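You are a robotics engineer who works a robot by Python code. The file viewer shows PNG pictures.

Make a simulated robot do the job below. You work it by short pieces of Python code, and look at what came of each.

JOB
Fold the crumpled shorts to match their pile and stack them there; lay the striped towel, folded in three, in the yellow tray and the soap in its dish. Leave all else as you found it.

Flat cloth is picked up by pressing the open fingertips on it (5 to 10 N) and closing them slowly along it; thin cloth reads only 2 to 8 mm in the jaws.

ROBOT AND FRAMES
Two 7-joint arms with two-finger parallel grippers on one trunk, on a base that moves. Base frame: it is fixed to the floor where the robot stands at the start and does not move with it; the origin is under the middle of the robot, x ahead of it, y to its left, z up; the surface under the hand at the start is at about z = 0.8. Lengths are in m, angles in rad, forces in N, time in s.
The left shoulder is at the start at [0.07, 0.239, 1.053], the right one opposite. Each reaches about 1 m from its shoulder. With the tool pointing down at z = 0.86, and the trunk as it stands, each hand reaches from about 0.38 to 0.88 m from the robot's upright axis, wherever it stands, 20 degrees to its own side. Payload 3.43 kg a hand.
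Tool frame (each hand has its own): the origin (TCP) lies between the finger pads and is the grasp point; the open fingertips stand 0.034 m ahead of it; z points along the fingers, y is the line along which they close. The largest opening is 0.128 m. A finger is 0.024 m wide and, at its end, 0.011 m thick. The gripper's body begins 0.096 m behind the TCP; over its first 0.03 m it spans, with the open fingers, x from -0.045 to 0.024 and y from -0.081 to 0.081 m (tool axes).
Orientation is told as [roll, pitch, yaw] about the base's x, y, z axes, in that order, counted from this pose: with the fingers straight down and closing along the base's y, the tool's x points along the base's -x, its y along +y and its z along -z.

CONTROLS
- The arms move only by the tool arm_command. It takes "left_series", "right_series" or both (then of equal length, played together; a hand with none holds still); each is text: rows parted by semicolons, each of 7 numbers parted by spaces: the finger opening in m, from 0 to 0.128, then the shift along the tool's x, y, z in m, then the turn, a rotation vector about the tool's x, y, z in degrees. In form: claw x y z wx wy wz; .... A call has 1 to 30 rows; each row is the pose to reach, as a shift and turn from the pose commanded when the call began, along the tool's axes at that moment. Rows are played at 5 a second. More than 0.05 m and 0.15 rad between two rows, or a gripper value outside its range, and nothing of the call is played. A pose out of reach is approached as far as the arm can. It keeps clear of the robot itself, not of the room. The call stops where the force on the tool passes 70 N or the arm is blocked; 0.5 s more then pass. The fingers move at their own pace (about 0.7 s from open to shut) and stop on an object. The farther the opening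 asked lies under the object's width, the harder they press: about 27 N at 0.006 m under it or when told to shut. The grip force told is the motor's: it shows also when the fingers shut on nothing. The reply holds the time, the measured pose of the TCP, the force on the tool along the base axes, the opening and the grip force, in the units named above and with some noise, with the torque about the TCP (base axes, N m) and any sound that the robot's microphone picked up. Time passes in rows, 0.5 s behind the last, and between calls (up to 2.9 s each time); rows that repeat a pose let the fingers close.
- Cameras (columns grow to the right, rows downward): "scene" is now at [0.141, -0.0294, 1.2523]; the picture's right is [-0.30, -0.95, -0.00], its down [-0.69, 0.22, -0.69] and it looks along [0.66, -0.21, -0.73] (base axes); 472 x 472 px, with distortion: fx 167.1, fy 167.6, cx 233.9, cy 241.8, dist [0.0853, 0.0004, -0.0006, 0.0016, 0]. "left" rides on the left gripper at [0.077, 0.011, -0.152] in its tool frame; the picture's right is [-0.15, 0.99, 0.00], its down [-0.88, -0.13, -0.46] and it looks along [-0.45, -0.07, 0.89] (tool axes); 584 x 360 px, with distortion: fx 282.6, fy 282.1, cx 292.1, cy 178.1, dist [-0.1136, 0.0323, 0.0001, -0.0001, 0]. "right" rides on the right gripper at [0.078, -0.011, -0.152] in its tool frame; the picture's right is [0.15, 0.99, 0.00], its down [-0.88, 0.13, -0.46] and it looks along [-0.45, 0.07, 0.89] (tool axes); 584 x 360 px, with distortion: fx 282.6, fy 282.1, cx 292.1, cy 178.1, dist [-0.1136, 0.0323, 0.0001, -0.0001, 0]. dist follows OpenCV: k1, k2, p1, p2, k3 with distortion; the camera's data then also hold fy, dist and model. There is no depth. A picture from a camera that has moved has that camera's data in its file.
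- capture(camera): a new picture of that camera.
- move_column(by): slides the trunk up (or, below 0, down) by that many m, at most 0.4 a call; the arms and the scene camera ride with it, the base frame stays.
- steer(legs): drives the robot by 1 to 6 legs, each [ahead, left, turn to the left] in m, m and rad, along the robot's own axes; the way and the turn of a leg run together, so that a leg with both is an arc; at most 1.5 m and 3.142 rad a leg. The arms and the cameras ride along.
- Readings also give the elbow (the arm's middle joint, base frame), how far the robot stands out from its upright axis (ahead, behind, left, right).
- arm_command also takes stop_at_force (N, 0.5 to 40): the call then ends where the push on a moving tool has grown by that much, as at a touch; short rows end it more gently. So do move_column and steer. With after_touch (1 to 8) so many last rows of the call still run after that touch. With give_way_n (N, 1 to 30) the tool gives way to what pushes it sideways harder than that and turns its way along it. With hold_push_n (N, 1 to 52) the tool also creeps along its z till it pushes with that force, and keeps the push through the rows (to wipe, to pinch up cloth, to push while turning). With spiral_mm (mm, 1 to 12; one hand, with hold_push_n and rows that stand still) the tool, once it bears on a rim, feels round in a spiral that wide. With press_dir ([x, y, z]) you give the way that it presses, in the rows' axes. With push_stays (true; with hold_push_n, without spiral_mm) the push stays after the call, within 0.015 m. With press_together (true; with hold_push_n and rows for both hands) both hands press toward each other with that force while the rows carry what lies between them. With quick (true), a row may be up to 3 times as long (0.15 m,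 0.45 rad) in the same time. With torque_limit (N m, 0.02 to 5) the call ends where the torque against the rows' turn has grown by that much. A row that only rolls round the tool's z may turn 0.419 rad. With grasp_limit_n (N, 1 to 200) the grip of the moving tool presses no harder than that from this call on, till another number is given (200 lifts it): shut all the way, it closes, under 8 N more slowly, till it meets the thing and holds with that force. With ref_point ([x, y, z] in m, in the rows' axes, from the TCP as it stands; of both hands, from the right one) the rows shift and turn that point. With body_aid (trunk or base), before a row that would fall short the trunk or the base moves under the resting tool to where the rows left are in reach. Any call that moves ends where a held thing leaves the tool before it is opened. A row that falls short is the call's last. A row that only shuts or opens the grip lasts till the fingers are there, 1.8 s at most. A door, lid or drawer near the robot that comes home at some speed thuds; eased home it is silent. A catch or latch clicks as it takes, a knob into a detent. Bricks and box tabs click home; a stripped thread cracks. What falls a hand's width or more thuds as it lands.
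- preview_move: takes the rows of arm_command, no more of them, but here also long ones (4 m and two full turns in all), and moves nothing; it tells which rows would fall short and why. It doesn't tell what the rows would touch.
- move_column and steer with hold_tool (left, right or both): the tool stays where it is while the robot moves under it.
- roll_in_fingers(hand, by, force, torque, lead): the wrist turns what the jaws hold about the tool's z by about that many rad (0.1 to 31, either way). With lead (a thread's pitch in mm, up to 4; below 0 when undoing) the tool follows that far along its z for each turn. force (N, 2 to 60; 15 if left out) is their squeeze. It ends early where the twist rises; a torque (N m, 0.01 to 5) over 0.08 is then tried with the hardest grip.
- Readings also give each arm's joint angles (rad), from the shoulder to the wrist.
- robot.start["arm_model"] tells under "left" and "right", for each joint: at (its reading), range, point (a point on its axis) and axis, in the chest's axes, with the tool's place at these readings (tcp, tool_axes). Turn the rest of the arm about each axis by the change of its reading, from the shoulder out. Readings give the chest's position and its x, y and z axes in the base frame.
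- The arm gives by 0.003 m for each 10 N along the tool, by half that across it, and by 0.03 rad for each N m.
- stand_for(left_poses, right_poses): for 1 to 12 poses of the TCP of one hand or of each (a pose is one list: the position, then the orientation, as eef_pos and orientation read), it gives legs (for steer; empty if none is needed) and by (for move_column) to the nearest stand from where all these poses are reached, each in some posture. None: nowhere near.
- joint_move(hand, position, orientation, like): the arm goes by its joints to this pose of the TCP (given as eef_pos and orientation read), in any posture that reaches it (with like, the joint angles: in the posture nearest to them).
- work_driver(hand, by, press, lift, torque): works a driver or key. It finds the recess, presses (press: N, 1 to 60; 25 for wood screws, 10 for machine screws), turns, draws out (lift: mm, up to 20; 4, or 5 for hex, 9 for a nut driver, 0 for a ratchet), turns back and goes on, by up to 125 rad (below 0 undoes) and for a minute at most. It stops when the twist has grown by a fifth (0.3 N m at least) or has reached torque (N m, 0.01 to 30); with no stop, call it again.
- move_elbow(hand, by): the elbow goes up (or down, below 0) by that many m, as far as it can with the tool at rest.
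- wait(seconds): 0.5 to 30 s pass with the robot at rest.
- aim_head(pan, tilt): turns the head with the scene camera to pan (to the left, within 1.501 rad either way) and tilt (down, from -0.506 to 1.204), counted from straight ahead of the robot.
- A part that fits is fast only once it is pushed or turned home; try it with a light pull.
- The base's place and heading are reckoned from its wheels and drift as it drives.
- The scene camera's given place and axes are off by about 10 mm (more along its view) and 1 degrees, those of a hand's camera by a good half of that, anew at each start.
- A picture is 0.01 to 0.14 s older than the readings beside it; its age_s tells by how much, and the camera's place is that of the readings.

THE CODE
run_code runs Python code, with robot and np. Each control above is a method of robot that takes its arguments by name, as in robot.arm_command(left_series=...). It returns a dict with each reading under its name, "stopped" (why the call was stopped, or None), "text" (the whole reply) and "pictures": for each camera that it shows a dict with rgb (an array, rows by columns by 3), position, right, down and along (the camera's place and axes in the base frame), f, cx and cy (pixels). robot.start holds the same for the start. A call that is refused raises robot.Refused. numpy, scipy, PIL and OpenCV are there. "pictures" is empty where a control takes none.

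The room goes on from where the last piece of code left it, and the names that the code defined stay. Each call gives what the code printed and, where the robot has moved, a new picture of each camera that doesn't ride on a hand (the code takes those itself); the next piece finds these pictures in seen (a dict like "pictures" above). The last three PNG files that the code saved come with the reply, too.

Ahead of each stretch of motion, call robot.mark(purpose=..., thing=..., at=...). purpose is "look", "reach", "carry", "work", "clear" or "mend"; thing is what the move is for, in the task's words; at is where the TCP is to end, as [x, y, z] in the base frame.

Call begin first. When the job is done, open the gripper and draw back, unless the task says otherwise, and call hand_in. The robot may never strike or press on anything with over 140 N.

Request:
begin()

```text
The code runs in /workdir/runs/start0.
t: 0.0
left_eef_pos: [0.6322, 0.057, 1.0161]
left_orientation: [-0.003, 0.004, 0.005]
left_force: [0.0, 0.0, 0.0]
left_ft_torque: [0.0, 0.0, 0.0]
left_gripper_width: 0.1281
left_finger_force: 0.1
left_joint angles: [1.922, 0.33, -1.578, 1.443, 1.892, -1.712, 1.141]
left_elbow: [0.46, 0.347, 1.196]
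right_eef_pos: [0.4429, -0.4222, 0.9861]
right_orientation: [0.005, 0.004, -0.009]
right_force: [0.0, 0.0, 0.0]
right_ft_torque: [0.0, 0.0, 0.0]
right_gripper_width: 0.1281
right_finger_force: 0.0
right_joint angles: [2.433, 1.255, -2.087, 2.094, -1.199, 1.716, -2.332]
right_elbow: [0.186, -0.638, 1.163]
trunk travel left (down, up): [-0.533, 0.407]
robot x, y, heading: [0.0018, 0.0011, 0.003]
stands out: [0.68, 0.3, 0.42, 0.72]
chest position: [0.0039, -0.0016, 1.0523]
chest axes: [[1.0, 0.0, -0.0037], [0.0, 1.0, 0.0015], [0.0037, -0.0015, 1.0]]
head pan, tilt: [-0.309, 0.808]
at 0 s; pictures: scene
```

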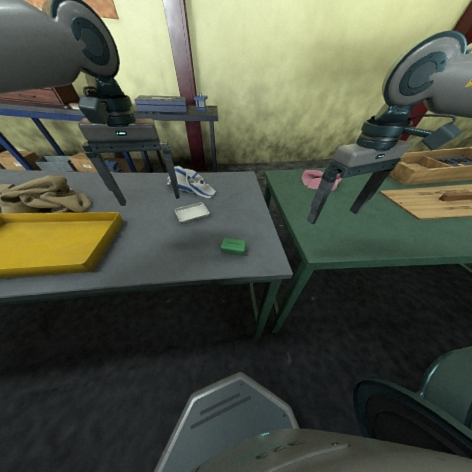

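```python
import numpy as np, cv2
from PIL import Image
print(robot.start.keys())
print(robot.start['text'])
for k,v in robot.start['pictures'].items():
    print(k,{a:(b if a!='rgb' else b.shape) for a,b in v.items()})
print(robot.start['arm_model'])
def save(p,name,s=1):
    im=Image.fromarray(p['rgb'])
    if s!=1: im=im.resize((int(im.width*s),int(im.height*s)),Image.LANCZOS)
    im.save(name)
P={}
for c in ['scene','left','right']:
    r=robot.capture(camera=c)
    P[c]=r['pictures'][c]
    print({a:(b if a!='rgb' else b.shape) for a,b in P[c].items()})
    save(P[c],c+'.png',2.5 if c=='scene' else 2)
print([m for m in dir(robot) if not m.startswith('_')])
```

```text
dict_keys(['stopped', 'text', 't', 'left_eef_pos', 'left_orientation', 'left_force', 'left_ft_torque', 'left_gripper_width', 'left_finger_force', 'left_joint angles', 'left_elbow', 'right_eef_pos', 'right_orientation', 'right_force', 'right_ft_torque', 'right_gripper_width', 'right_finger_force', 'right_joint angles', 'right_elbow', 'trunk travel left (down, up)', 'robot x, y, heading', 'stands out', 'chest position', 'chest axes', 'head pan, tilt', 'pictures', 'arm_model'])
t: 0.0
left_eef_pos: [0.6322, 0.057, 1.0161]
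left_orientation: [-0.003, 0.004, 0.005]
left_force: [0.0, 0.0, 0.0]
left_ft_torque: [0.0, 0.0, 0.0]
left_gripper_width: 0.1281
left_finger_force: 0.1
left_joint angles: [1.922, 0.33, -1.578, 1.443, 1.892, -1.712, 1.141]
left_elbow: [0.46, 0.347, 1.196]
right_eef_pos: [0.4429, -0.4222, 0.9861]
right_orientation: [0.005, 0.004, -0.009]
right_force: [0.0, 0.0, 0.0]
right_ft_torque: [0.0, 0.0, 0.0]
right_gripper_width: 0.1281
right_finger_force: 0.0
right_joint angles: [2.433, 1.255, -2.087, 2.094, -1.199, 1.716, -2.332]
right_elbow: [0.186, -0.638, 1.163]
trunk travel left (down, up): [-0.533, 0.407]
robot x, y, heading: [0.0018, 0.0011, 0.003]
stands out: [0.68, 0.3, 0.42, 0.72]
chest position: [0.0039, -0.0016, 1.0523]
chest axes: [[1.0, 0.0, -0.0037], [0.0, 1.0, 0.0015], [0.0037, -0.0015, 1.0]]
head pan, tilt: [-0.309, 0.808]
scene {'position': array([ 0.141 , -0.0294,  1.2523]), 'right': array([-3.042e-01, -9.526e-01, -3.000e-04]), 'down': array([-0.6916,  0.221 , -0.6876]), 'along': array([ 0.6551, -0.209 , -0.7261]), 'f': 167.1, 'cx': 233.9, 'cy': 241.8, 'fy': 167.6, 'dist': array([ 0.0853,  0.0004, -0.0006,  0.0016,  0.    ]), 'model': 'radial', 'age_s': 0.036, 'rgb': (472, 472, 3)}
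right {'position': array([ 0.3656, -0.4326,  1.1394]), 'right': array([-0.1368,  0.9905,  0.0055]), 'down': array([0.883 , 0.1194, 0.454 ]), 'along': array([ 0.449 ,  0.0669, -0.891 ]), 'f': 282.6, 'cx': 292.1, 'cy': 178.1, 'fy': 282.1, 'dist': array([-1.136e-01,  3.230e-02,  1.000e-04, -1.000e-04,  0.000e+00]), 'model': 'radial', 'age_s': 0.03, 'rgb': (360, 584, 3)}
left {'position': array([0.5556, 0.0687, 1.1687]), 'right': array([ 0.1411,  0.99  , -0.0048]), 'down': array([ 0.8826, -0.1236,  0.4535]), 'along': array([ 0.4483, -0.0683, -0.8913]), 'f': 282.6, 'cx': 292.1, 'cy': 178.1, 'fy': 282.1, 'dist': array([-1.136e-01,  3.230e-02,  1.000e-04, -1.000e-04,  0.000e+00]), 'model': 'radial', 'age_s': 0.019, 'rgb': (360, 584, 3)}
{'left': {'at': [1.92248, 0.33004, -1.57813, 1.44356, 1.89141, -1.71147, 1.14162], 'range': [[-1.15192, 2.96706], [-0.40143, 2.56563], [-2.56563, 2.56563], [0.03491, 2.51327], [-2.86234, 2.86234], [-2.00713, 2.00713], [-3.00197, 3.00197]], 'point': [[0.0661, 0.1648, 0.0004], [0.0661, 0.241, 0.0003], [0.1801, 0.2827, 0.0425], [0.456, 0.3491, 0.1446], [0.5283, 0.2669, 0.1707], [0.6237, 0.0616, 0.2046], [0.6239, 0.0612, 0.1496]], 'axis': [[0.0, -1.0, 0.0015], [-0.348, 0.0014, 0.9375], [-0.8869, -0.3245, -0.3287], [0.3457, 0.0055, -0.9383], [-0.4164, 0.897, -0.1482], [-0.907, -0.4212, -0.0009], [-0.0042, 0.007, 1.0]], 'slides': [False, False, False, False, False, False, False], 'tcp': [0.6246, 0.06, -0.0313], 'tool_axes': [[-1.0, -0.0056, -0.0042], [-0.0056, 1.0, -0.007], [0.0042, -0.007, -1.0]]}, 'right': {'at': [2.43229, 1.25559, -2.08654, 2.09457, -1.19939, 1.71531, -2.33246], 'range': [[-1.15192, 2.96706], [-0.40143, 2.56563], [-2.56563, 2.56563], [0.03491, 2.51327], [-2.86234, 2.86234], [-2.00713, 2.00713], [-3.00197, 3.00197]], 'point': [[0.0661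, -0.1617, 0.0008], [0.0661, -0.2379, 0.001], [0.0919, -0.36, 0.0315], [0.182, -0.6362, 0.1128], [0.2767, -0.5823, 0.1406], [0.4344, -0.4199, 0.1747], [0.4347, -0.4198, 0.1197]], 'axis': [[0.0, -1.0, 0.0015], [0.7613, -0.001, -0.6484], [0.201, -0.9504, 0.2374], [-0.3581, 0.1543, 0.9208], [0.689, 0.7093, 0.1491], [-0.7171, 0.697, -0.0015], [0.0047, 0.0026, -1.0]], 'slides': [False, False, False, False, False, False, False], 'tcp': [0.4355, -0.4193, -0.0613], 'tool_axes': [[-0.9999, 0.0094, -0.0047], [0.0094, 1.0, 0.0027], [0.0047, 0.0026, -1.0]]}}
{'position': array([ 0.141 , -0.0294,  1.2523]), 'right': array([-3.042e-01, -9.526e-01, -3.000e-04]), 'down': array([-0.6916,  0.221 , -0.6876]), 'along': array([ 0.6551, -0.209 , -0.7261]), 'f': 167.1, 'cx': 233.9, 'cy': 241.8, 'fy': 167.6, 'dist': array([ 0.0853,  0.0004, -0.0006,  0.0016,  0.    ]), 'model': 'radial', 'age_s': 0.036, 'rgb': (472, 472, 3)}
{'position': array([0.5556, 0.0687, 1.1687]), 'right': array([ 0.1411,  0.99  , -0.0048]), 'down': array([ 0.8826, -0.1236,  0.4535]), 'along': array([ 0.4483, -0.0683, -0.8913]), 'f': 282.6, 'cx': 292.1, 'cy': 178.1, 'fy': 282.1, 'dist': array([-1.136e-01,  3.230e-02,  1.000e-04, -1.000e-04,  0.000e+00]), 'model': 'radial', 'age_s': 0.019, 'rgb': (360, 584, 3)}
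{'position': array([ 0.3656, -0.4326,  1.1394]), 'right': array([-0.1368,  0.9905,  0.0055]), 'down': array([0.883 , 0.1194, 0.454 ]), 'along': array([ 0.449 ,  0.0669, -0.891 ]), 'f': 282.6, 'cx': 292.1, 'cy': 178.1, 'fy': 282.1, 'dist': array([-1.136e-01,  3.230e-02,  1.000e-04, -1.000e-04,  0.000e+00]), 'model': 'radial', 'age_s': 0.03, 'rgb': (360, 584, 3)}
['Refused', 'start']
at 0 s; pictures: scene.png, left.png, right.png
```

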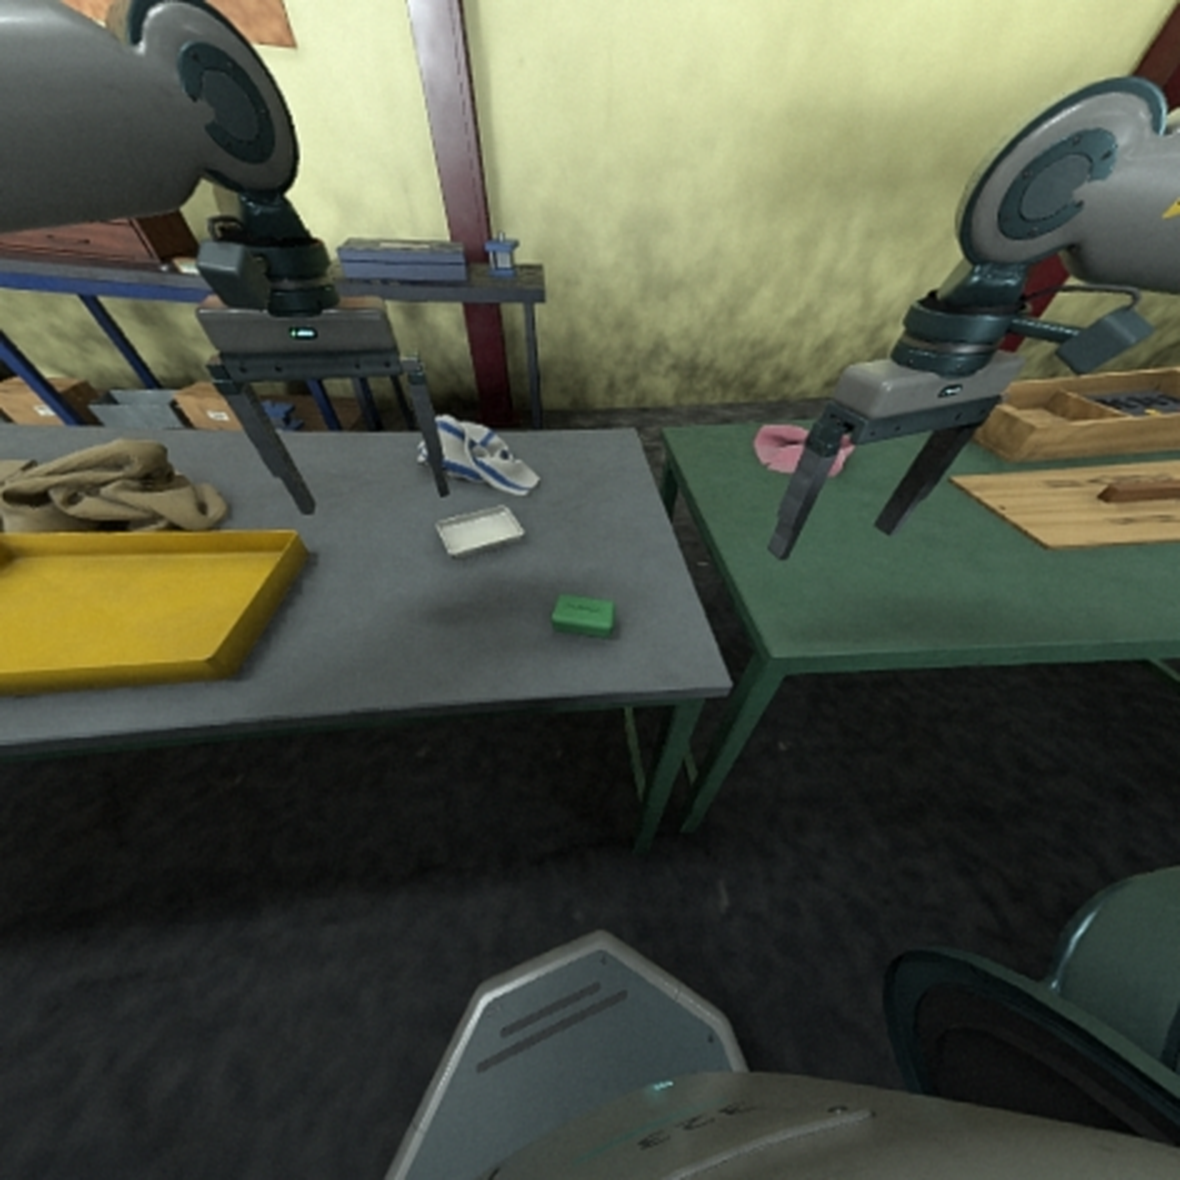

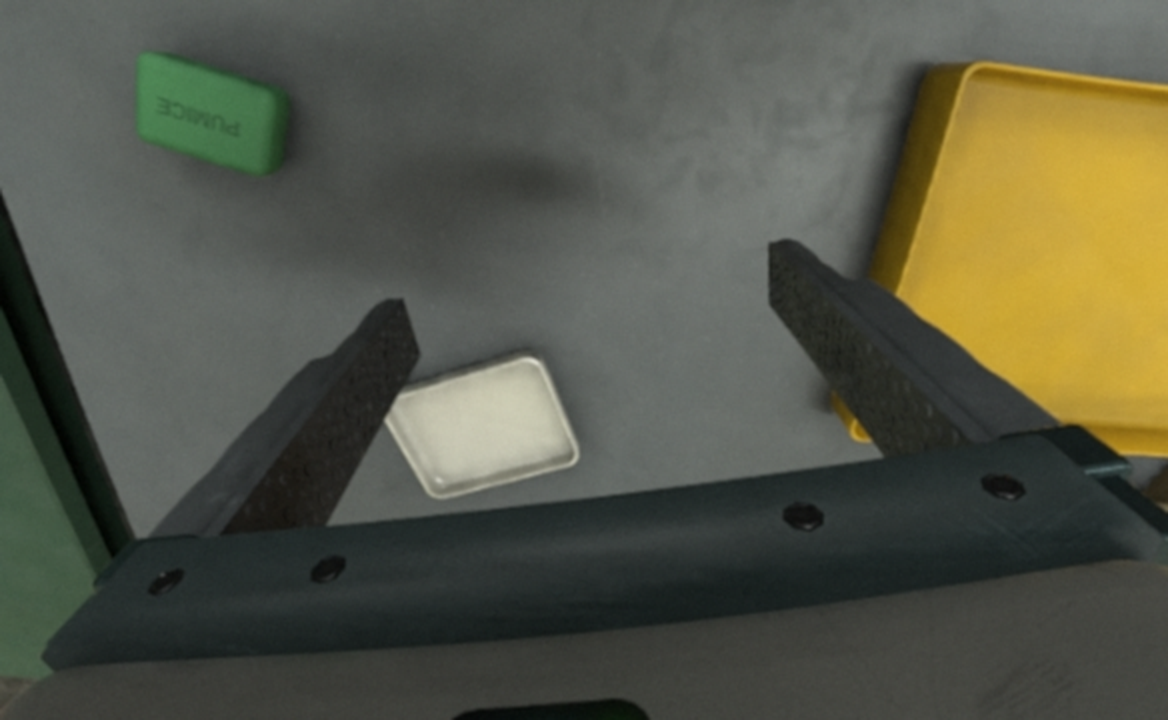

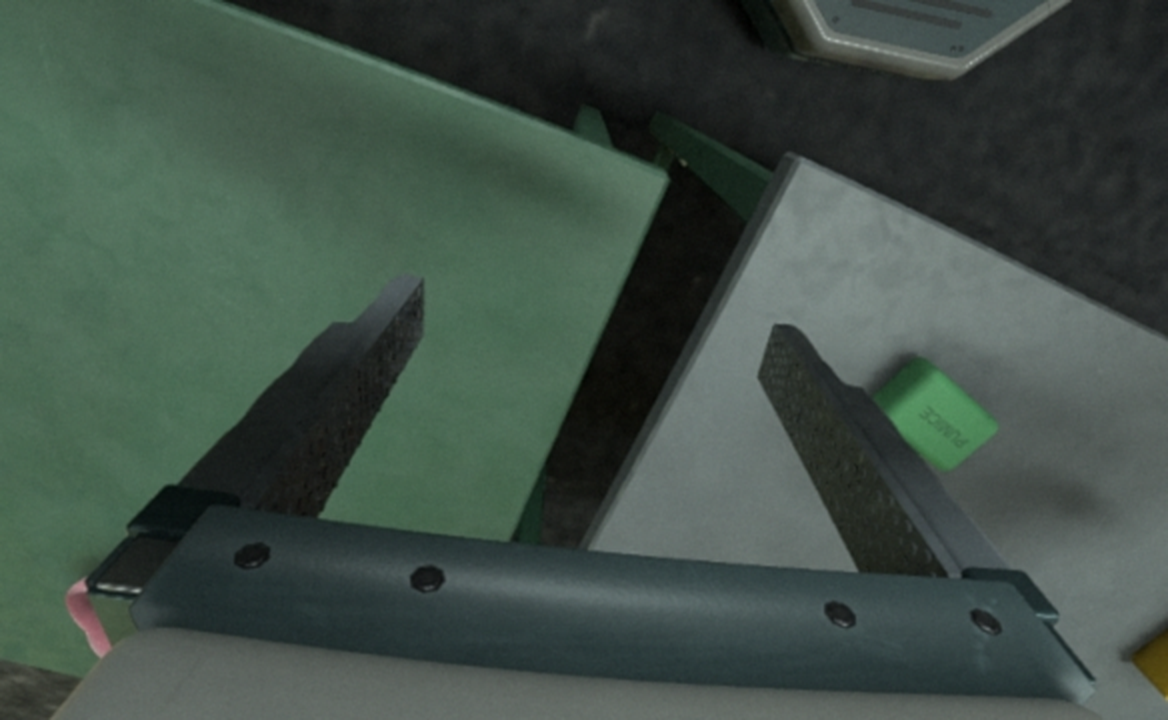

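```python
def Kd(p):
    K=np.array([[p['f'],0,p['cx']],[0,p.get('fy',p['f']),p['cy']],[0,0,1.]])
    return K,np.array(p['dist'],float)
def Rm(p): return np.array([p['right'],p['down'],p['along']])
def ray(p,uv):
    K,d=Kd(p); uv=np.array(uv,float).reshape(-1,1,2)
    n=cv2.undistortPointsIter(uv,K,d,None,None,(cv2.TERM_CRITERIA_COUNT|cv2.TERM_CRITERIA_EPS,100,1e-9)).reshape(-1,2)
    v=np.c_[n,np.ones(len(n))]@Rm(p)
    return v/np.linalg.norm(v,axis=1,keepdims=True)
def onz(p,uv,z):
    v=ray(p,uv); t=(z-p['position'][2])/v[:,2]
    return p['position']+v*t[:,None]
def proj(p,X):
    X=np.array(X,float).reshape(-1,3); c=(X-p['position'])@Rm(p).T
    K,d=Kd(p); x=c[:,0]/c[:,2]; y=c[:,1]/c[:,2]; r2=x*x+y*y
    k=1+d[0]*r2+d[1]*r2*r2+d[4]*r2**3
    xd=x*k+2*d[2]*x*y+d[3]*(r2+2*x*x); yd=y*k+d[2]*(r2+2*y*y)+2*d[3]*x*y
    uv=np.c_[K[0,0]*xd+K[0,2],K[1,1]*yd+K[1,2]]
    uv[c[:,2]<=0.01]=-1e4
    return uv
def tri(obs):
    A=np.zeros((3,3)); b=np.zeros(3)
    for p,uv in obs:
        v=ray(p,uv)[0]; M=np.eye(3)-np.outer(v,v); A+=M; b+=M@p['position']
    X=np.linalg.solve(A,b)
    res=[np.linalg.norm(np.cross(ray(p,uv)[0],X-p['position'])) for p,uv in obs]
    return X,np.round(res,4)
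np.set_printoptions(precision=4,suppress=True,linewidth=160)
print('soap',tri([(P['left'],(199/2,117/2)),(P['right'],(942/2,427/2)),(P['scene'],(584/2.5,607/2.5))]))
print('corner',tri([(P['right'],(800/2,158/2)),(P['scene'],(732/2.5,686/2.5))]))
print('tray corner',tri([(P['left'],(975/2,63/2)),(P['scene'],(214/2.5,659/2.5))]))
robot.mark(purpose='look',thing='shorts and their pile',at=[0.632,0.057,1.016])
r=robot.aim_head(pan=0.65,tilt=0.65)
print(r['text'])
S1=robot.capture(camera='scene')['pictures']['scene']; save(S1,'s.png',2.5)
```

```text
soap (array([ 0.5373, -0.156 ,  0.8241]), array([0.0057, 0.0079, 0.0113]))
corner (array([ 0.3804, -0.2982,  0.7833]), array([0.0116, 0.0116]))
tray corner (array([0.5726, 0.2916, 0.8273]), array([0.0024, 0.0024]))
t: 1.6
left_eef_pos: [0.6328, 0.0572, 1.0162]
left_orientation: [-0.003, 0.004, 0.005]
left_force: [-0.1, 0.3, 0.0]
left_ft_torque: [-0.05, -0.02, 0.0]
left_gripper_width: 0.1281
left_finger_force: 0.1
left_joint angles: [1.922, 0.328, -1.578, 1.44, 1.892, -1.714, 1.14]
left_elbow: [0.461, 0.347, 1.196]
right_eef_pos: [0.4434, -0.422, 0.9859]
right_orientation: [0.007, 0.003, -0.009]
right_force: [-0.1, 0.0, -0.4]
right_ft_torque: [0.0, 0.0, 0.0]
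right_gripper_width: 0.1281
right_finger_force: 0.1
right_joint angles: [2.431, 1.255, -2.087, 2.093, -1.199, 1.714, -2.334]
right_elbow: [0.187, -0.638, 1.164]
trunk travel left (down, up): [-0.533, 0.407]
robot x, y, heading: [0.0018, 0.0011, 0.003]
stands out: [0.68, 0.3, 0.42, 0.72]
chest position: [0.0039, -0.0015, 1.0523]
chest axes: [[1.0, 0.0, -0.0037], [0.0, 1.0, 0.0015], [0.0037, -0.0015, 1.0]]
head pan, tilt: [0.651, 0.651]
at 2 s; pictures: scene, s.png
```

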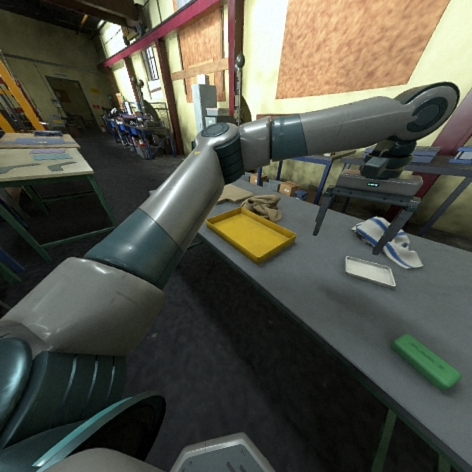

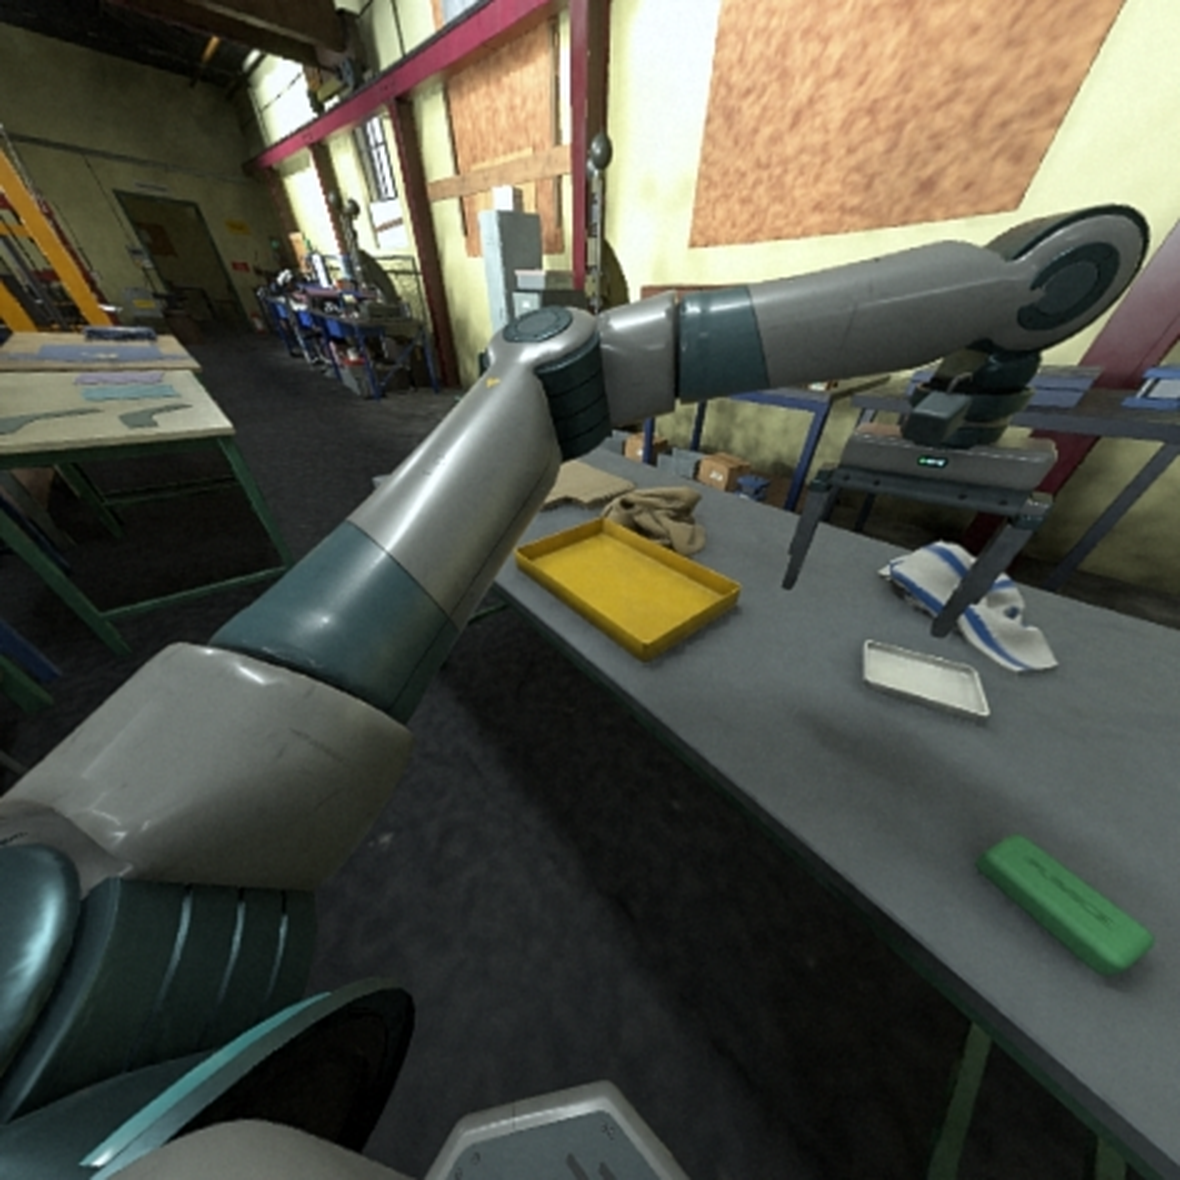

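```python
def topview(p,xr,yr,z=0.8,res=0.002,grid=0.1,ang=0.0,org=(0,0),name=None,img=None):
    # frame: u (ahead) , v (left), rotated by ang about org. image up = +u, left = +v
    us=np.arange(xr[1],xr[0],-res); vs=np.arange(yr[1],yr[0],-res)
    U,V=np.meshgrid(us,vs,indexing='ij')
    c,s=np.cos(ang),np.sin(ang)
    X=np.stack([org[0]+c*U-s*V,org[1]+s*U+c*V,np.full_like(U,z)],-1)
    uv=proj(p,X.reshape(-1,3)).reshape(U.shape+(2,)).astype(np.float32)
    cc=(X-p['position'])@Rm(p).T
    bad=(np.hypot(cc[...,0],cc[...,1])>2.2*cc[...,2])
    uv[bad]=-100
    im=cv2.remap(p['rgb'] if img is None else img,uv[...,0],uv[...,1],cv2.INTER_CUBIC)
    im=np.ascontiguousarray(im)
    if grid:
        ov=im.copy()
        for u in np.arange(np.ceil(xr[0]/grid-1e-6)*grid,xr[1],grid):
            r=int(round((xr[1]-u)/res)); cv2.line(ov,(0,r),(im.shape[1],r),(0,255,255),1)
        for v in np.arange(np.ceil(yr[0]/grid-1e-6)*grid,yr[1],grid):
            q=int(round((yr[1]-v)/res)); cv2.line(ov,(q,0),(q,im.shape[0]),(0,255,255),1)
        im=cv2.addWeighted(ov,0.3,im,0.7,0)
        for u in np.arange(np.ceil(xr[0]/grid-1e-6)*grid,xr[1],grid):
            r=int(round((xr[1]-u)/res)); cv2.putText(im,'%.2f'%u,(2,r-2),0,0.4,(255,255,0),1,cv2.LINE_AA)
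        for v in np.arange(np.ceil(yr[0]/grid-1e-6)*grid,yr[1],grid):
            q=int(round((yr[1]-v)/res)); cv2.putText(im,'%.2f'%v,(q+2,12),0,0.4,(255,255,0),1,cv2.LINE_AA)
    if name: Image.fromarray(im).save(name)
    return im
topview(P['scene'],(0.2,1.7),(-0.8,1.6),name='t0.png')
topview(S1,(0.2,1.7),(-0.5,1.9),name='t1.png')
print(onz(P['scene'],np.array([[732,686],[637,430],[0,745],[0,430]])/2.5,0.8))
print(onz(S1,np.array([[374,480],[1180,1150],[500,580],[1180,630],[610,450]])/2.5,0.8))
```

```text
[[ 0.3607 -0.2916  0.8   ]
 [ 1.0579 -0.4532  0.8   ]
 [ 0.543   0.4737  0.8   ]
 [ 1.3625  0.8126  0.8   ]]
[[ 0.723   1.2783  0.8   ]
 [ 0.3954 -0.2095  0.8   ]
 [ 0.5816  0.6132  0.8   ]
 [ 1.106  -0.3217  0.8   ]
 [ 1.3747  0.8944  0.8   ]]
at 2 s; pictures: t0.png, t1.png
```

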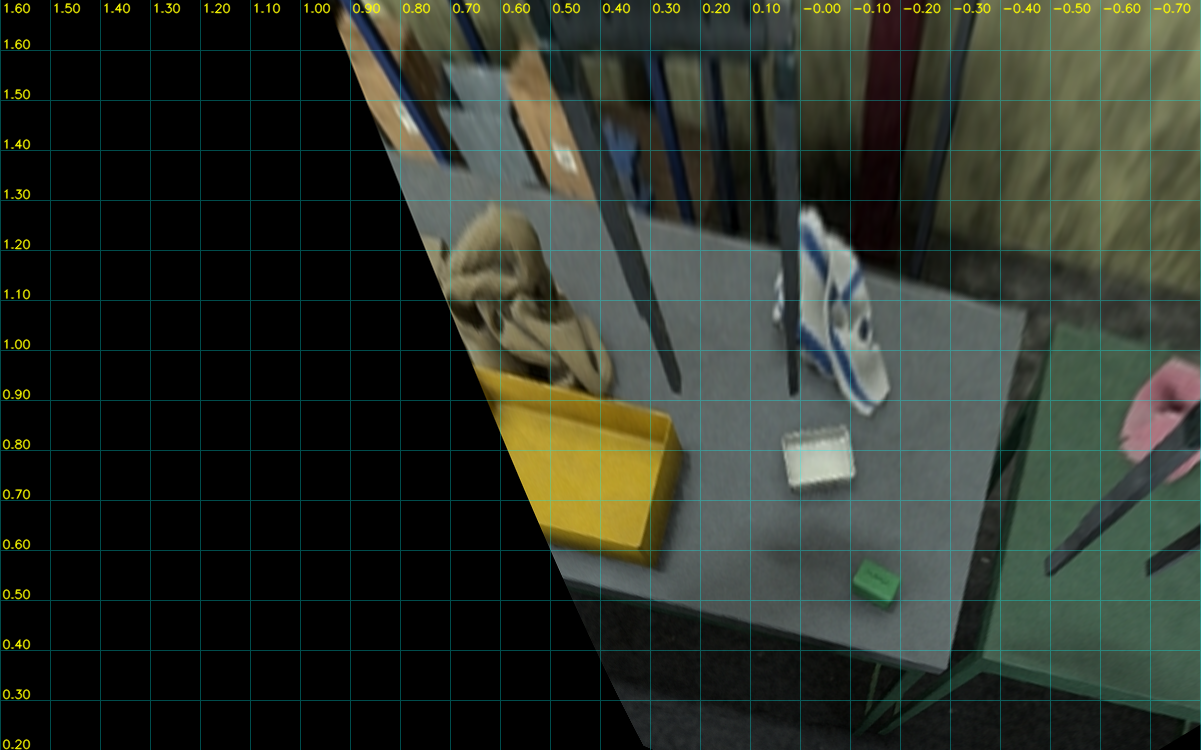

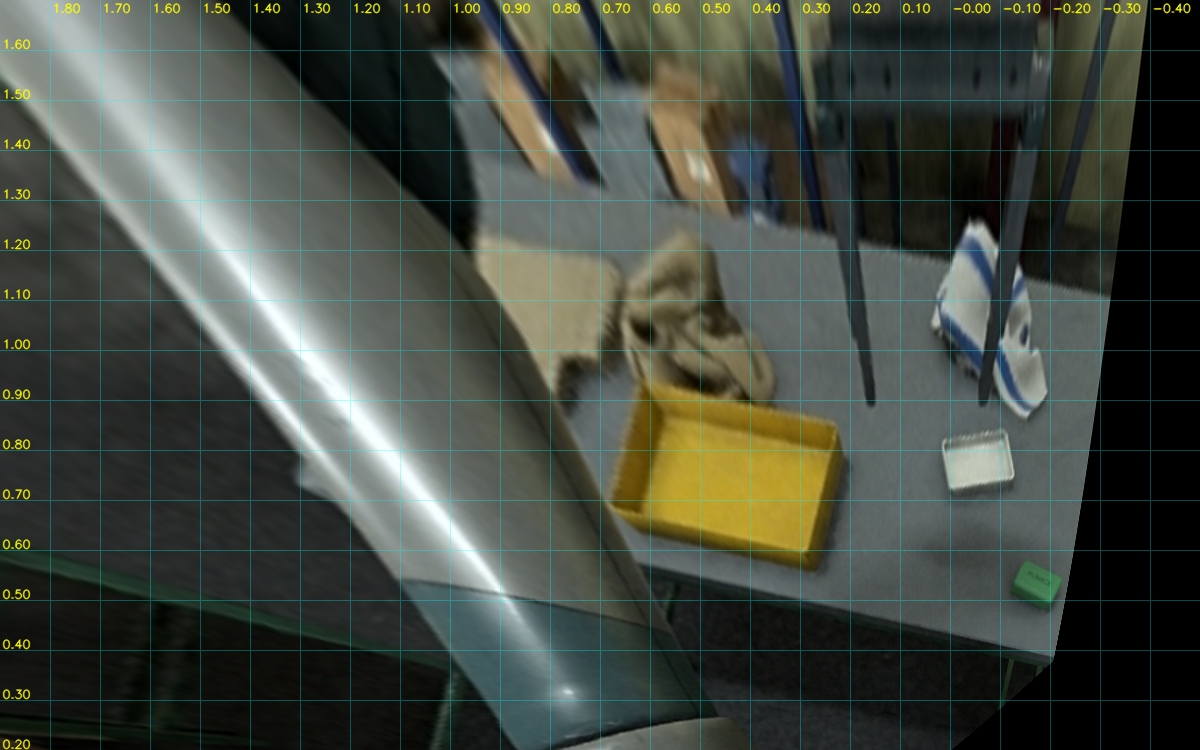

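```python
ANG=-0.229
def toT(X):
    X=np.array(X,float); c,s=np.cos(ANG),np.sin(ANG); Y=X.copy()
    Y[...,0]=c*X[...,0]+s*X[...,1]; Y[...,1]=-s*X[...,0]+c*X[...,1]; return Y
def toB(T):
    T=np.array(T,float); c,s=np.cos(ANG),np.sin(ANG); Y=T.copy()
    Y[...,0]=c*T[...,0]-s*T[...,1]; Y[...,1]=s*T[...,0]+c*T[...,1]; return Y
print(toT(onz(S1,np.array([[292,565],[125,652],[45,705],[55,675],[935,1180]])/2.5,0.0)))
print(toT(onz(P['scene'],np.array([[640,852],[688,830]])/2.5,0.0)))
for z in (0.2,0.3): print(onz(P['scene'],np.array([[603,932],[480,990],[720,1015]])/2.5,z))
topview(S1,(-1.0,1.6),(-0.6,3.0),z=0,res=0.003,grid=0.2,ang=ANG,name='t0.png')
topview(S1,(0.3,1.3),(-0.3,1.6),res=0.0015,ang=ANG,name='t1.png')
Image.fromarray(S1['rgb'][165:275,190:310]).resize((1200,1100),Image.BICUBIC).save('c.png')
```

```text
[[ 0.1633  2.6725  0.    ]
 [-0.4694  2.3227  0.    ]
 [-0.6566  2.1369  0.    ]
 [-0.6453  2.3133  0.    ]
 [ 0.607  -0.2356  0.    ]]
[[ 0.4342 -0.163   0.    ]
 [ 0.4754 -0.3003  0.    ]]
[[ 0.2481 -0.0998  0.2   ]
 [ 0.2448  0.1355  0.2   ]
 [ 0.0907 -0.2574  0.2   ]]
[[ 0.2379 -0.0931  0.3   ]
 [ 0.235   0.1198  0.3   ]
 [ 0.0955 -0.2358  0.3   ]]
at 2 s; pictures: t0.png, t1.png, c.png
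```

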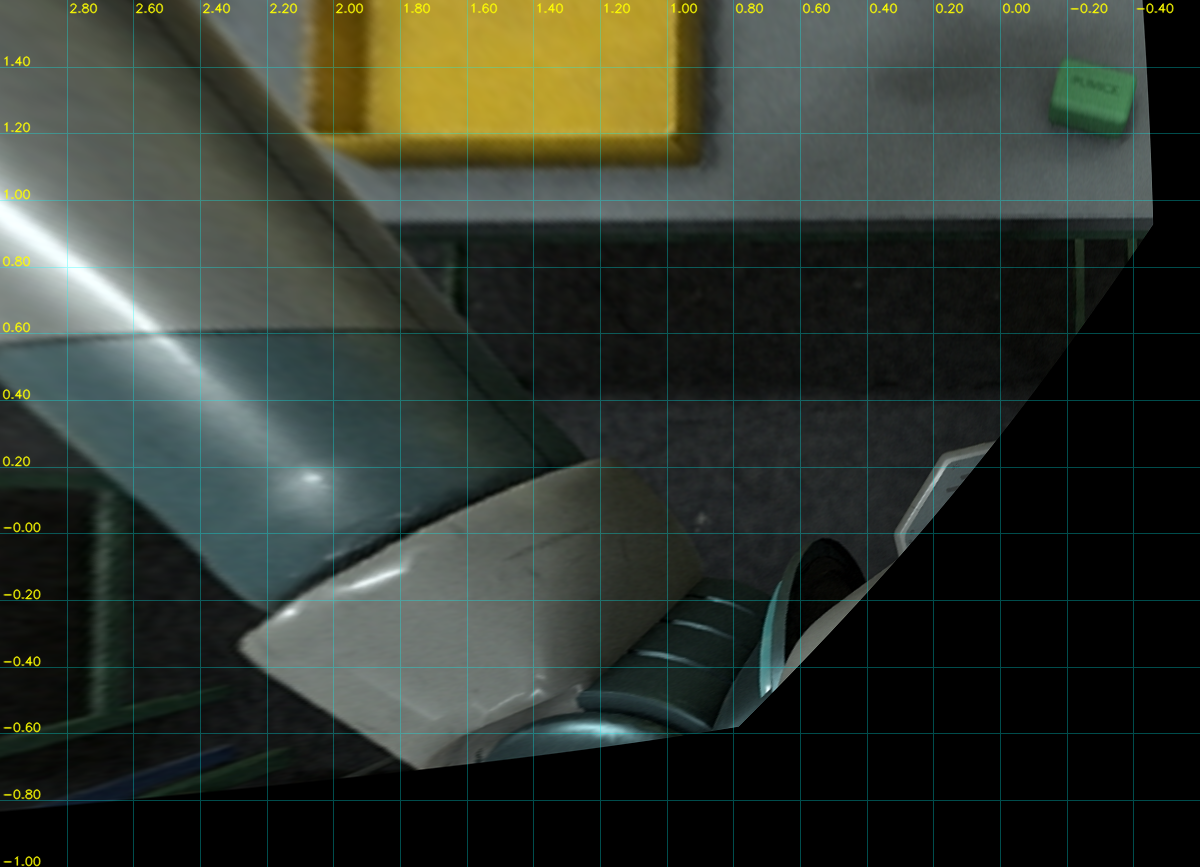

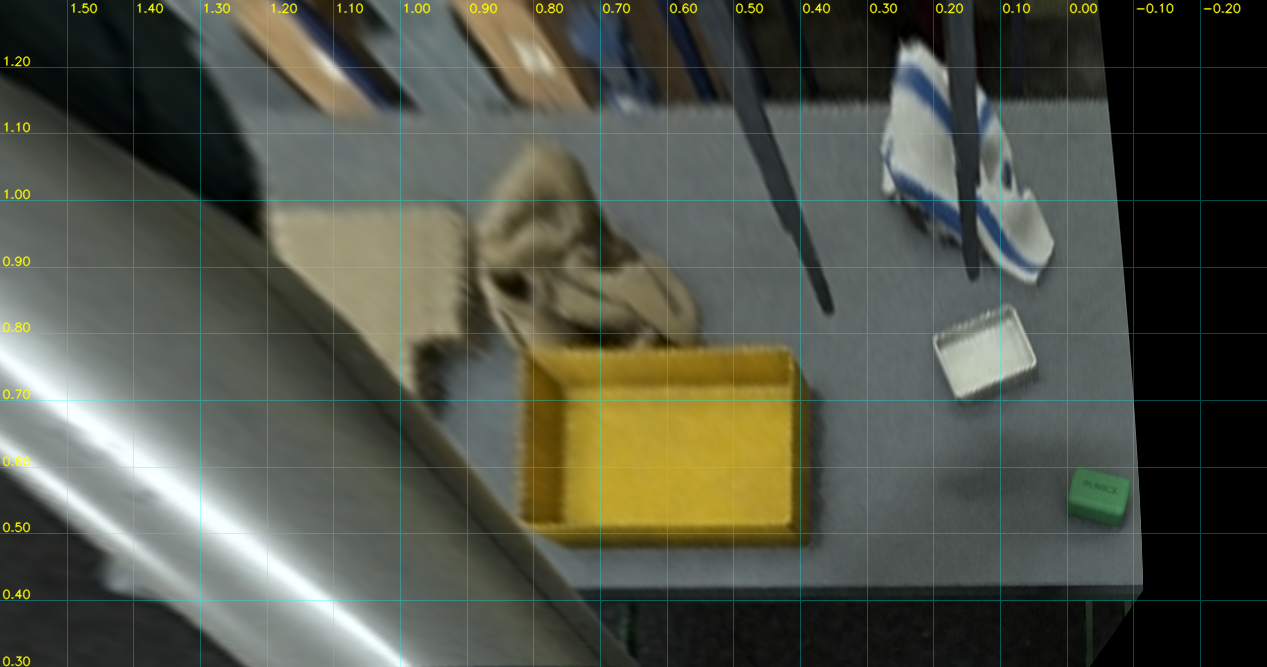

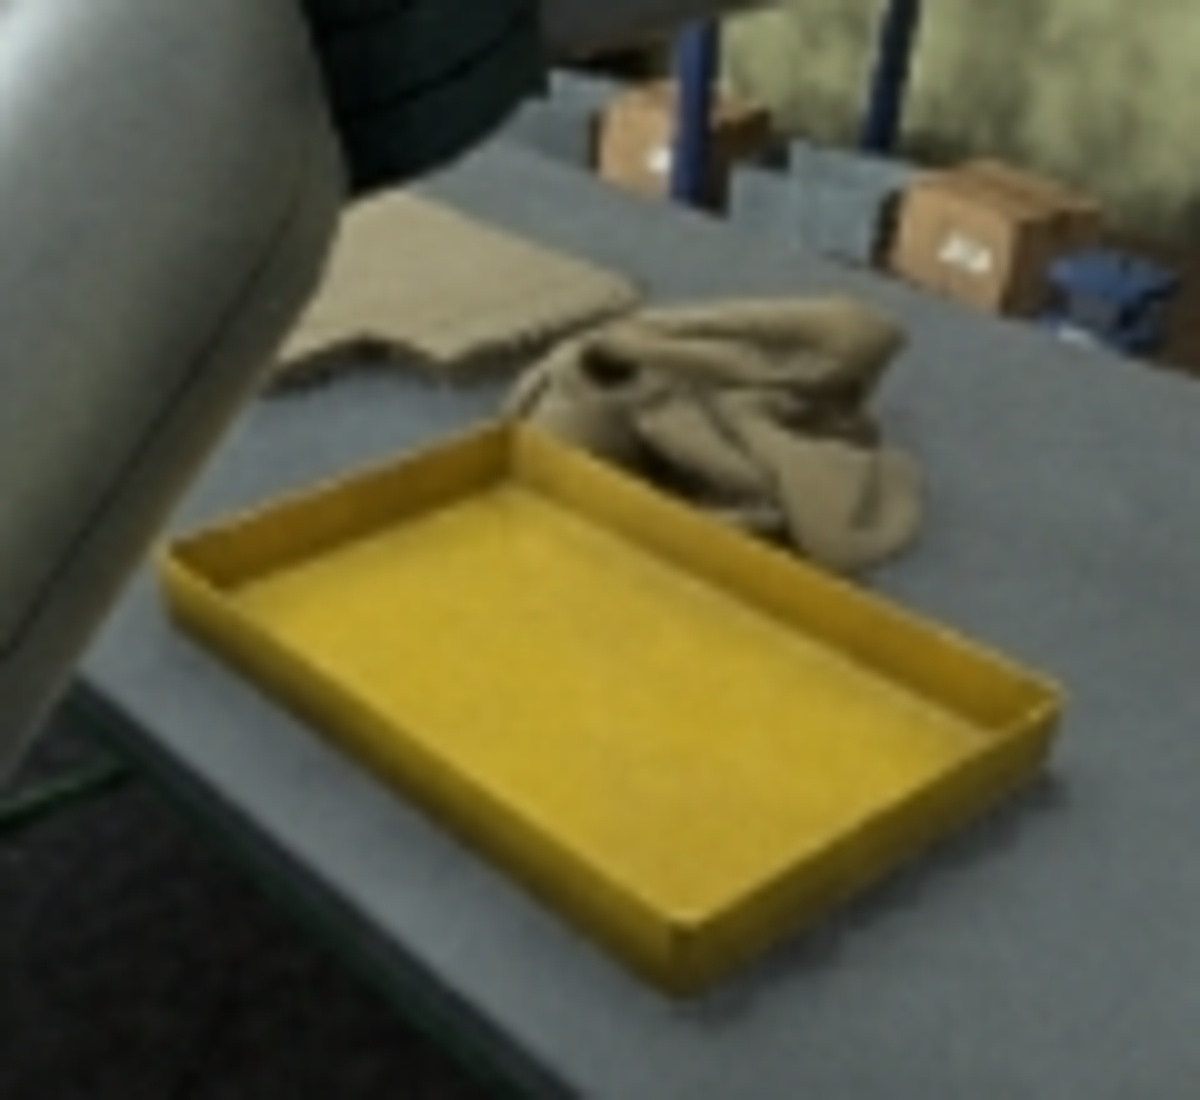

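```python
robot.mark(purpose='reach',thing='crumpled shorts',at=list(toB([0.76,0.86,1.216])))
r=robot.move_column(by=0.2)
def drive_to(u,v,h=0.0,**kw):
    global R
    x,y,th=R['robot x, y, heading']
    tg=toB([u,v]); dth=(ANG+h)-th
    d=tg-np.array([x,y]); c,s=np.cos(th),np.sin(th)
    loc=np.array([c*d[0]+s*d[1],-s*d[0]+c*d[1]])
    if abs(dth)>1e-4:
        A=np.array([[np.sin(dth),-(1-np.cos(dth))],[1-np.cos(dth),np.sin(dth)]])/dth
        loc=np.linalg.solve(A,loc)
    R=robot.steer(legs=[[float(loc[0]),float(loc[1]),float(dth)]],**kw)
    x,y,th=R['robot x, y, heading']
    print('base',toT([x,y]),th-ANG,R['stopped'])
    return R
R=r
drive_to(0.12,0.80)
R=robot.aim_head(pan=0.0,tilt=0.85)
print(R['text'])
def cap(c): return robot.capture(camera=c)['pictures'][c]
S=cap('scene'); L=cap('left'); Rr=cap('right')
save(S,'s.png',2.5); save(L,'l.png',2); save(Rr,'r.png',2)
```

```text
base [0.1129 0.7916] 0.0020000000000000018 None
t: 11.0
left_eef_pos: [0.9198, 0.6536, 1.2159]
left_orientation: [-0.004, 0.004, -0.225]
left_force: [-0.2, -0.5, 0.0]
left_ft_torque: [0.09, -0.05, -0.01]
left_gripper_width: 0.1281
left_finger_force: 0.1
left_joint angles: [1.922, 0.33, -1.58, 1.447, 1.892, -1.712, 1.143]
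left_elbow: [0.819, 0.976, 1.396]
right_eef_pos: [0.6259, 0.2303, 1.1862]
right_orientation: [0.007, 0.003, -0.241]
right_force: [0.3, -0.2, -0.1]
right_ft_torque: [0.03, 0.05, 0.0]
right_gripper_width: 0.1281
right_finger_force: 0.0
right_joint angles: [2.426, 1.258, -2.08, 2.096, -1.199, 1.717, -2.332]
right_elbow: [0.326, 0.079, 1.363]
trunk travel left (down, up): [-0.733, 0.207]
robot x, y, heading: [0.2896, 0.7453, -0.227]
stands out: [0.68, 0.3, 0.42, 0.72]
chest position: [0.2953, 0.7402, 1.2528]
chest axes: [[0.9734, -0.2289, -0.0037], [0.2289, 0.9734, 0.0015], [0.0033, -0.0023, 1.0]]
head pan, tilt: [0.0, 0.85]
at 11 s; pictures: scene, s.png, l.png, r.png
```

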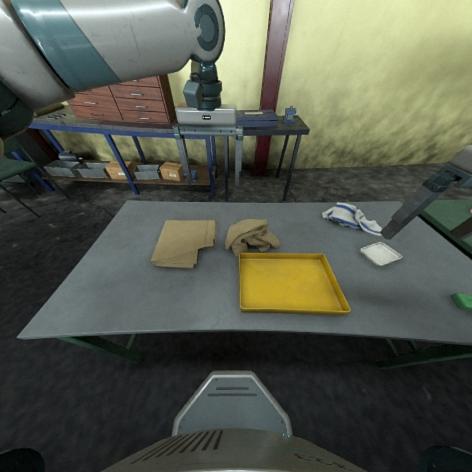

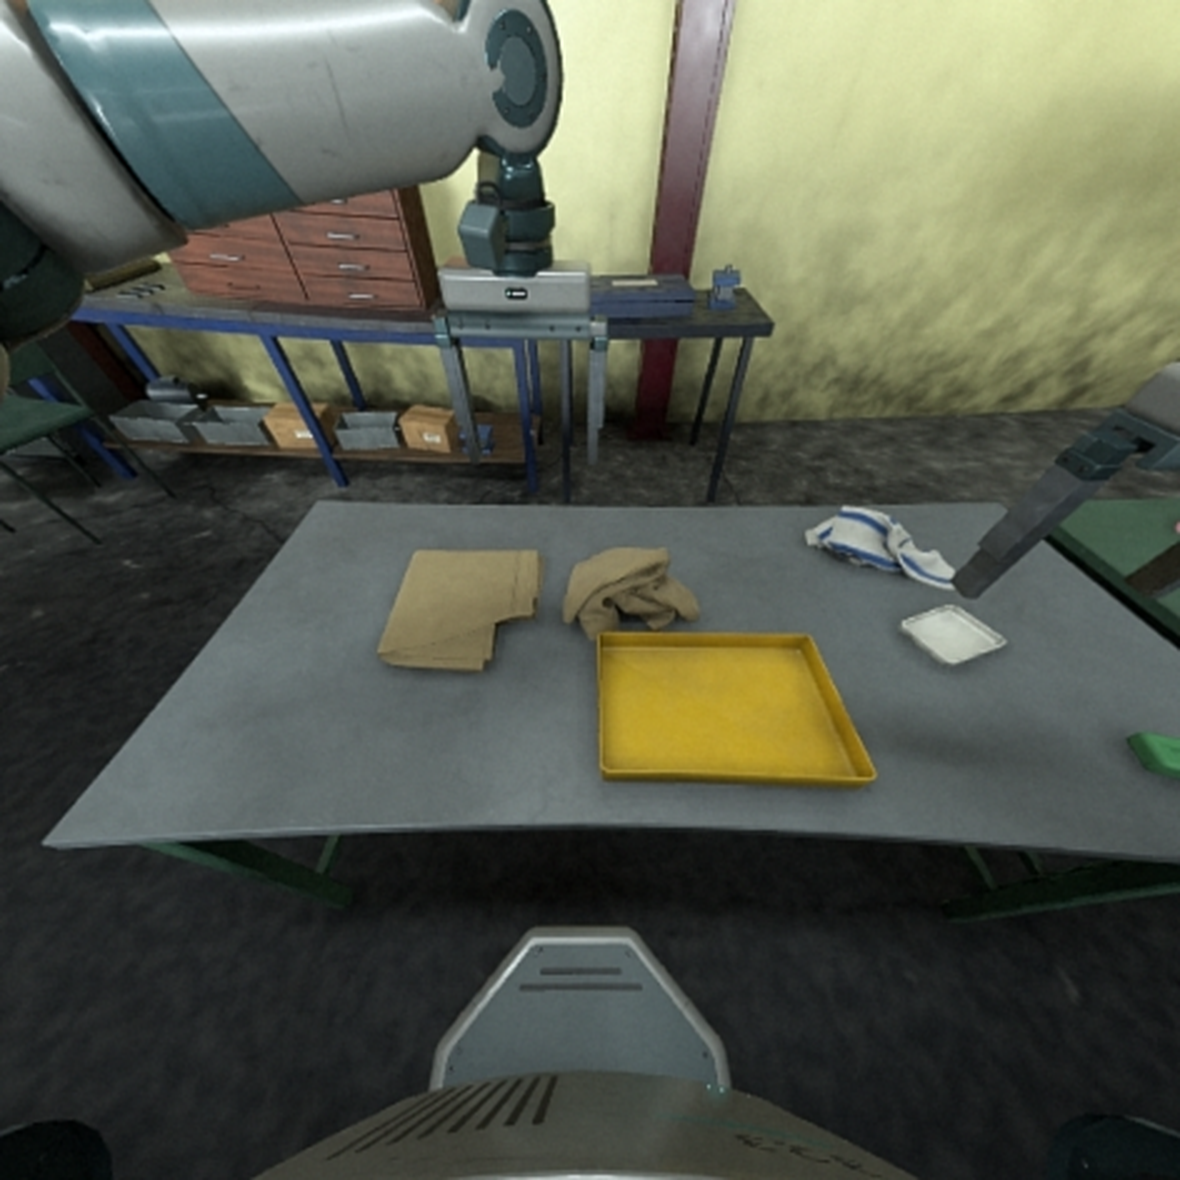

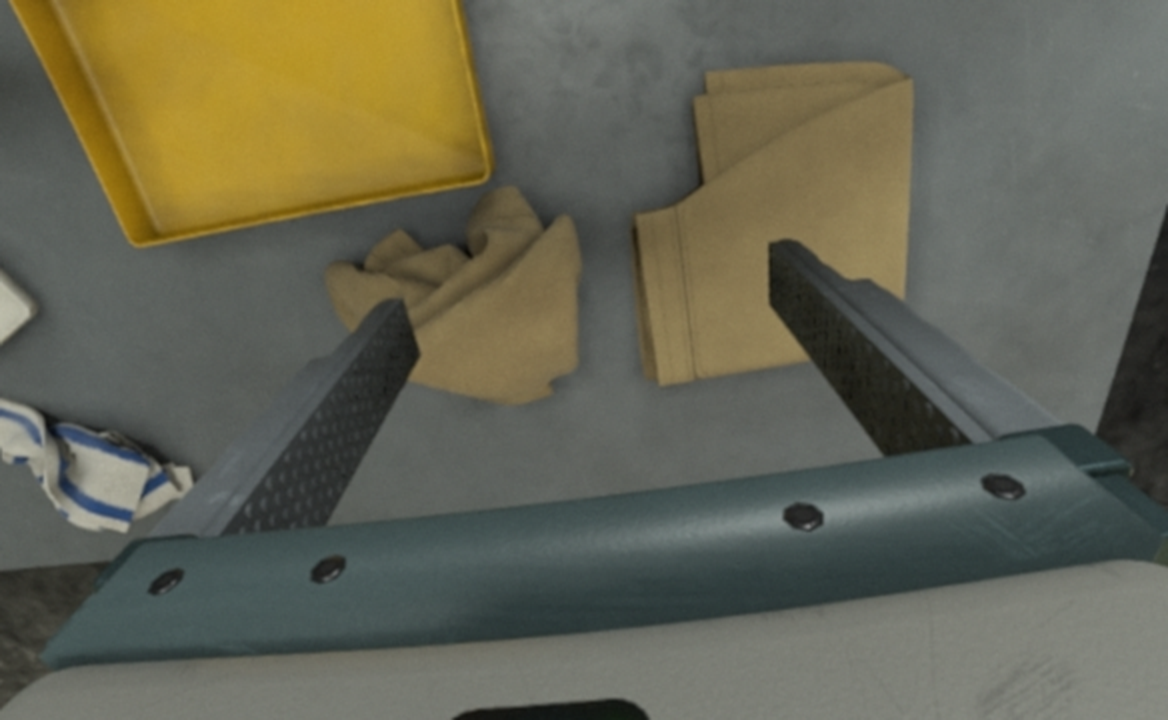

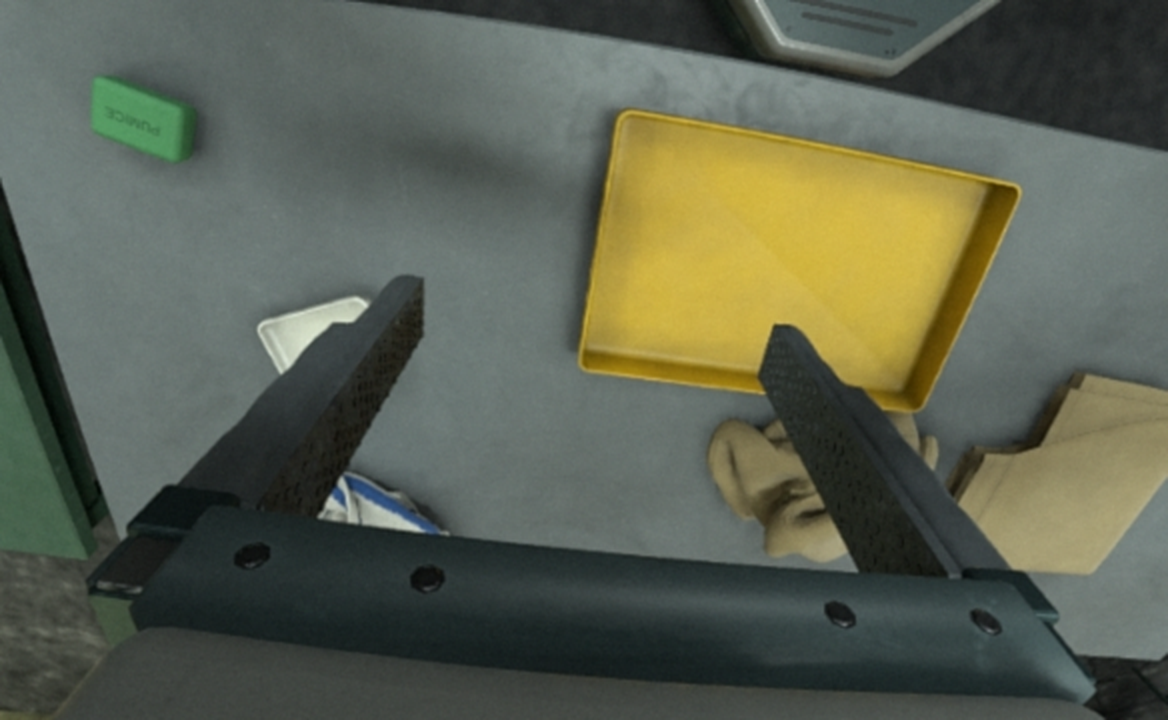

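```python
def capn(c,n=6):
    ps=[cap(c) for i in range(n)]
    p=dict(ps[-1]); p['rgb']=np.mean([q['rgb'].astype(float) for q in ps],0).round().astype(np.uint8)
    return p
def enh(im,g=1.0,lo=None,hi=None):
    f=im.astype(float)
    if lo is None: lo=np.percentile(f,1)
    if hi is None: hi=np.percentile(f,99.5)
    return (np.clip((f-lo)/(hi-lo),0,1)**g*255).astype(np.uint8)
def crop(p,box,s,name=None,e=True):
    a=p['rgb'][box[1]:box[3],box[0]:box[2]]
    if e: a=enh(a)
    im=Image.fromarray(a).resize((int(a.shape[1]*s),int(a.shape[0]*s)),Image.BICUBIC)
    if name: im.save(name)
    return im
S=capn('scene'); L=capn('left'); Rr=capn('right')
print(cap('left')['age_s'], robot.capture(camera='left')['text'][:60])
topview(L,(0.6,1.1),(0.5,1.3),z=0.825,res=0.0007,grid=0.05,ang=ANG,name='t0.png')
topview(S,(0.35,1.25),(-0.3,1.6),z=0.8,res=0.0014,ang=ANG,name='t1.png')
crop(S,(140,200,300,280),8,'c.png')
# pile corners
print(toT(tri([(L,(660/2,386/2)),(S,(538/2.5,550/2.5))])[0]),tri([(L,(660/2,386/2)),(S,(538/2.5,550/2.5))])[1])
print(toT(tri([(L,(913/2,79/2)),(S,(378/2.5,654/2.5))])[0]))
print(toT(tri([(L,(636/2,215/2)),(S,(533/2.5,614/2.5))])[0]))
print(toT(tri([(L,(490/2,180/2)),(Rr,(921/2,410/2))])[0]),toT(tri([(L,(135/2,245/2)),(Rr,(581/2,369/2))])[0]))
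print(toT(tri([(L,(706/2,72/2)),(Rr,(1087/2,374/2))])[0]))
```

```text
0.033 taken
[1.0223 0.8987 0.7737] [0.0017 0.0017]
[0.7085 1.1693 0.7944]
[0.8069 0.8912 0.7917]
[0.7429 0.7591 0.8498] [0.7426 0.3909 0.8493]
[0.6824 0.9607 0.8283]
at 11 s; pictures: t0.png, t1.png, c.png
```

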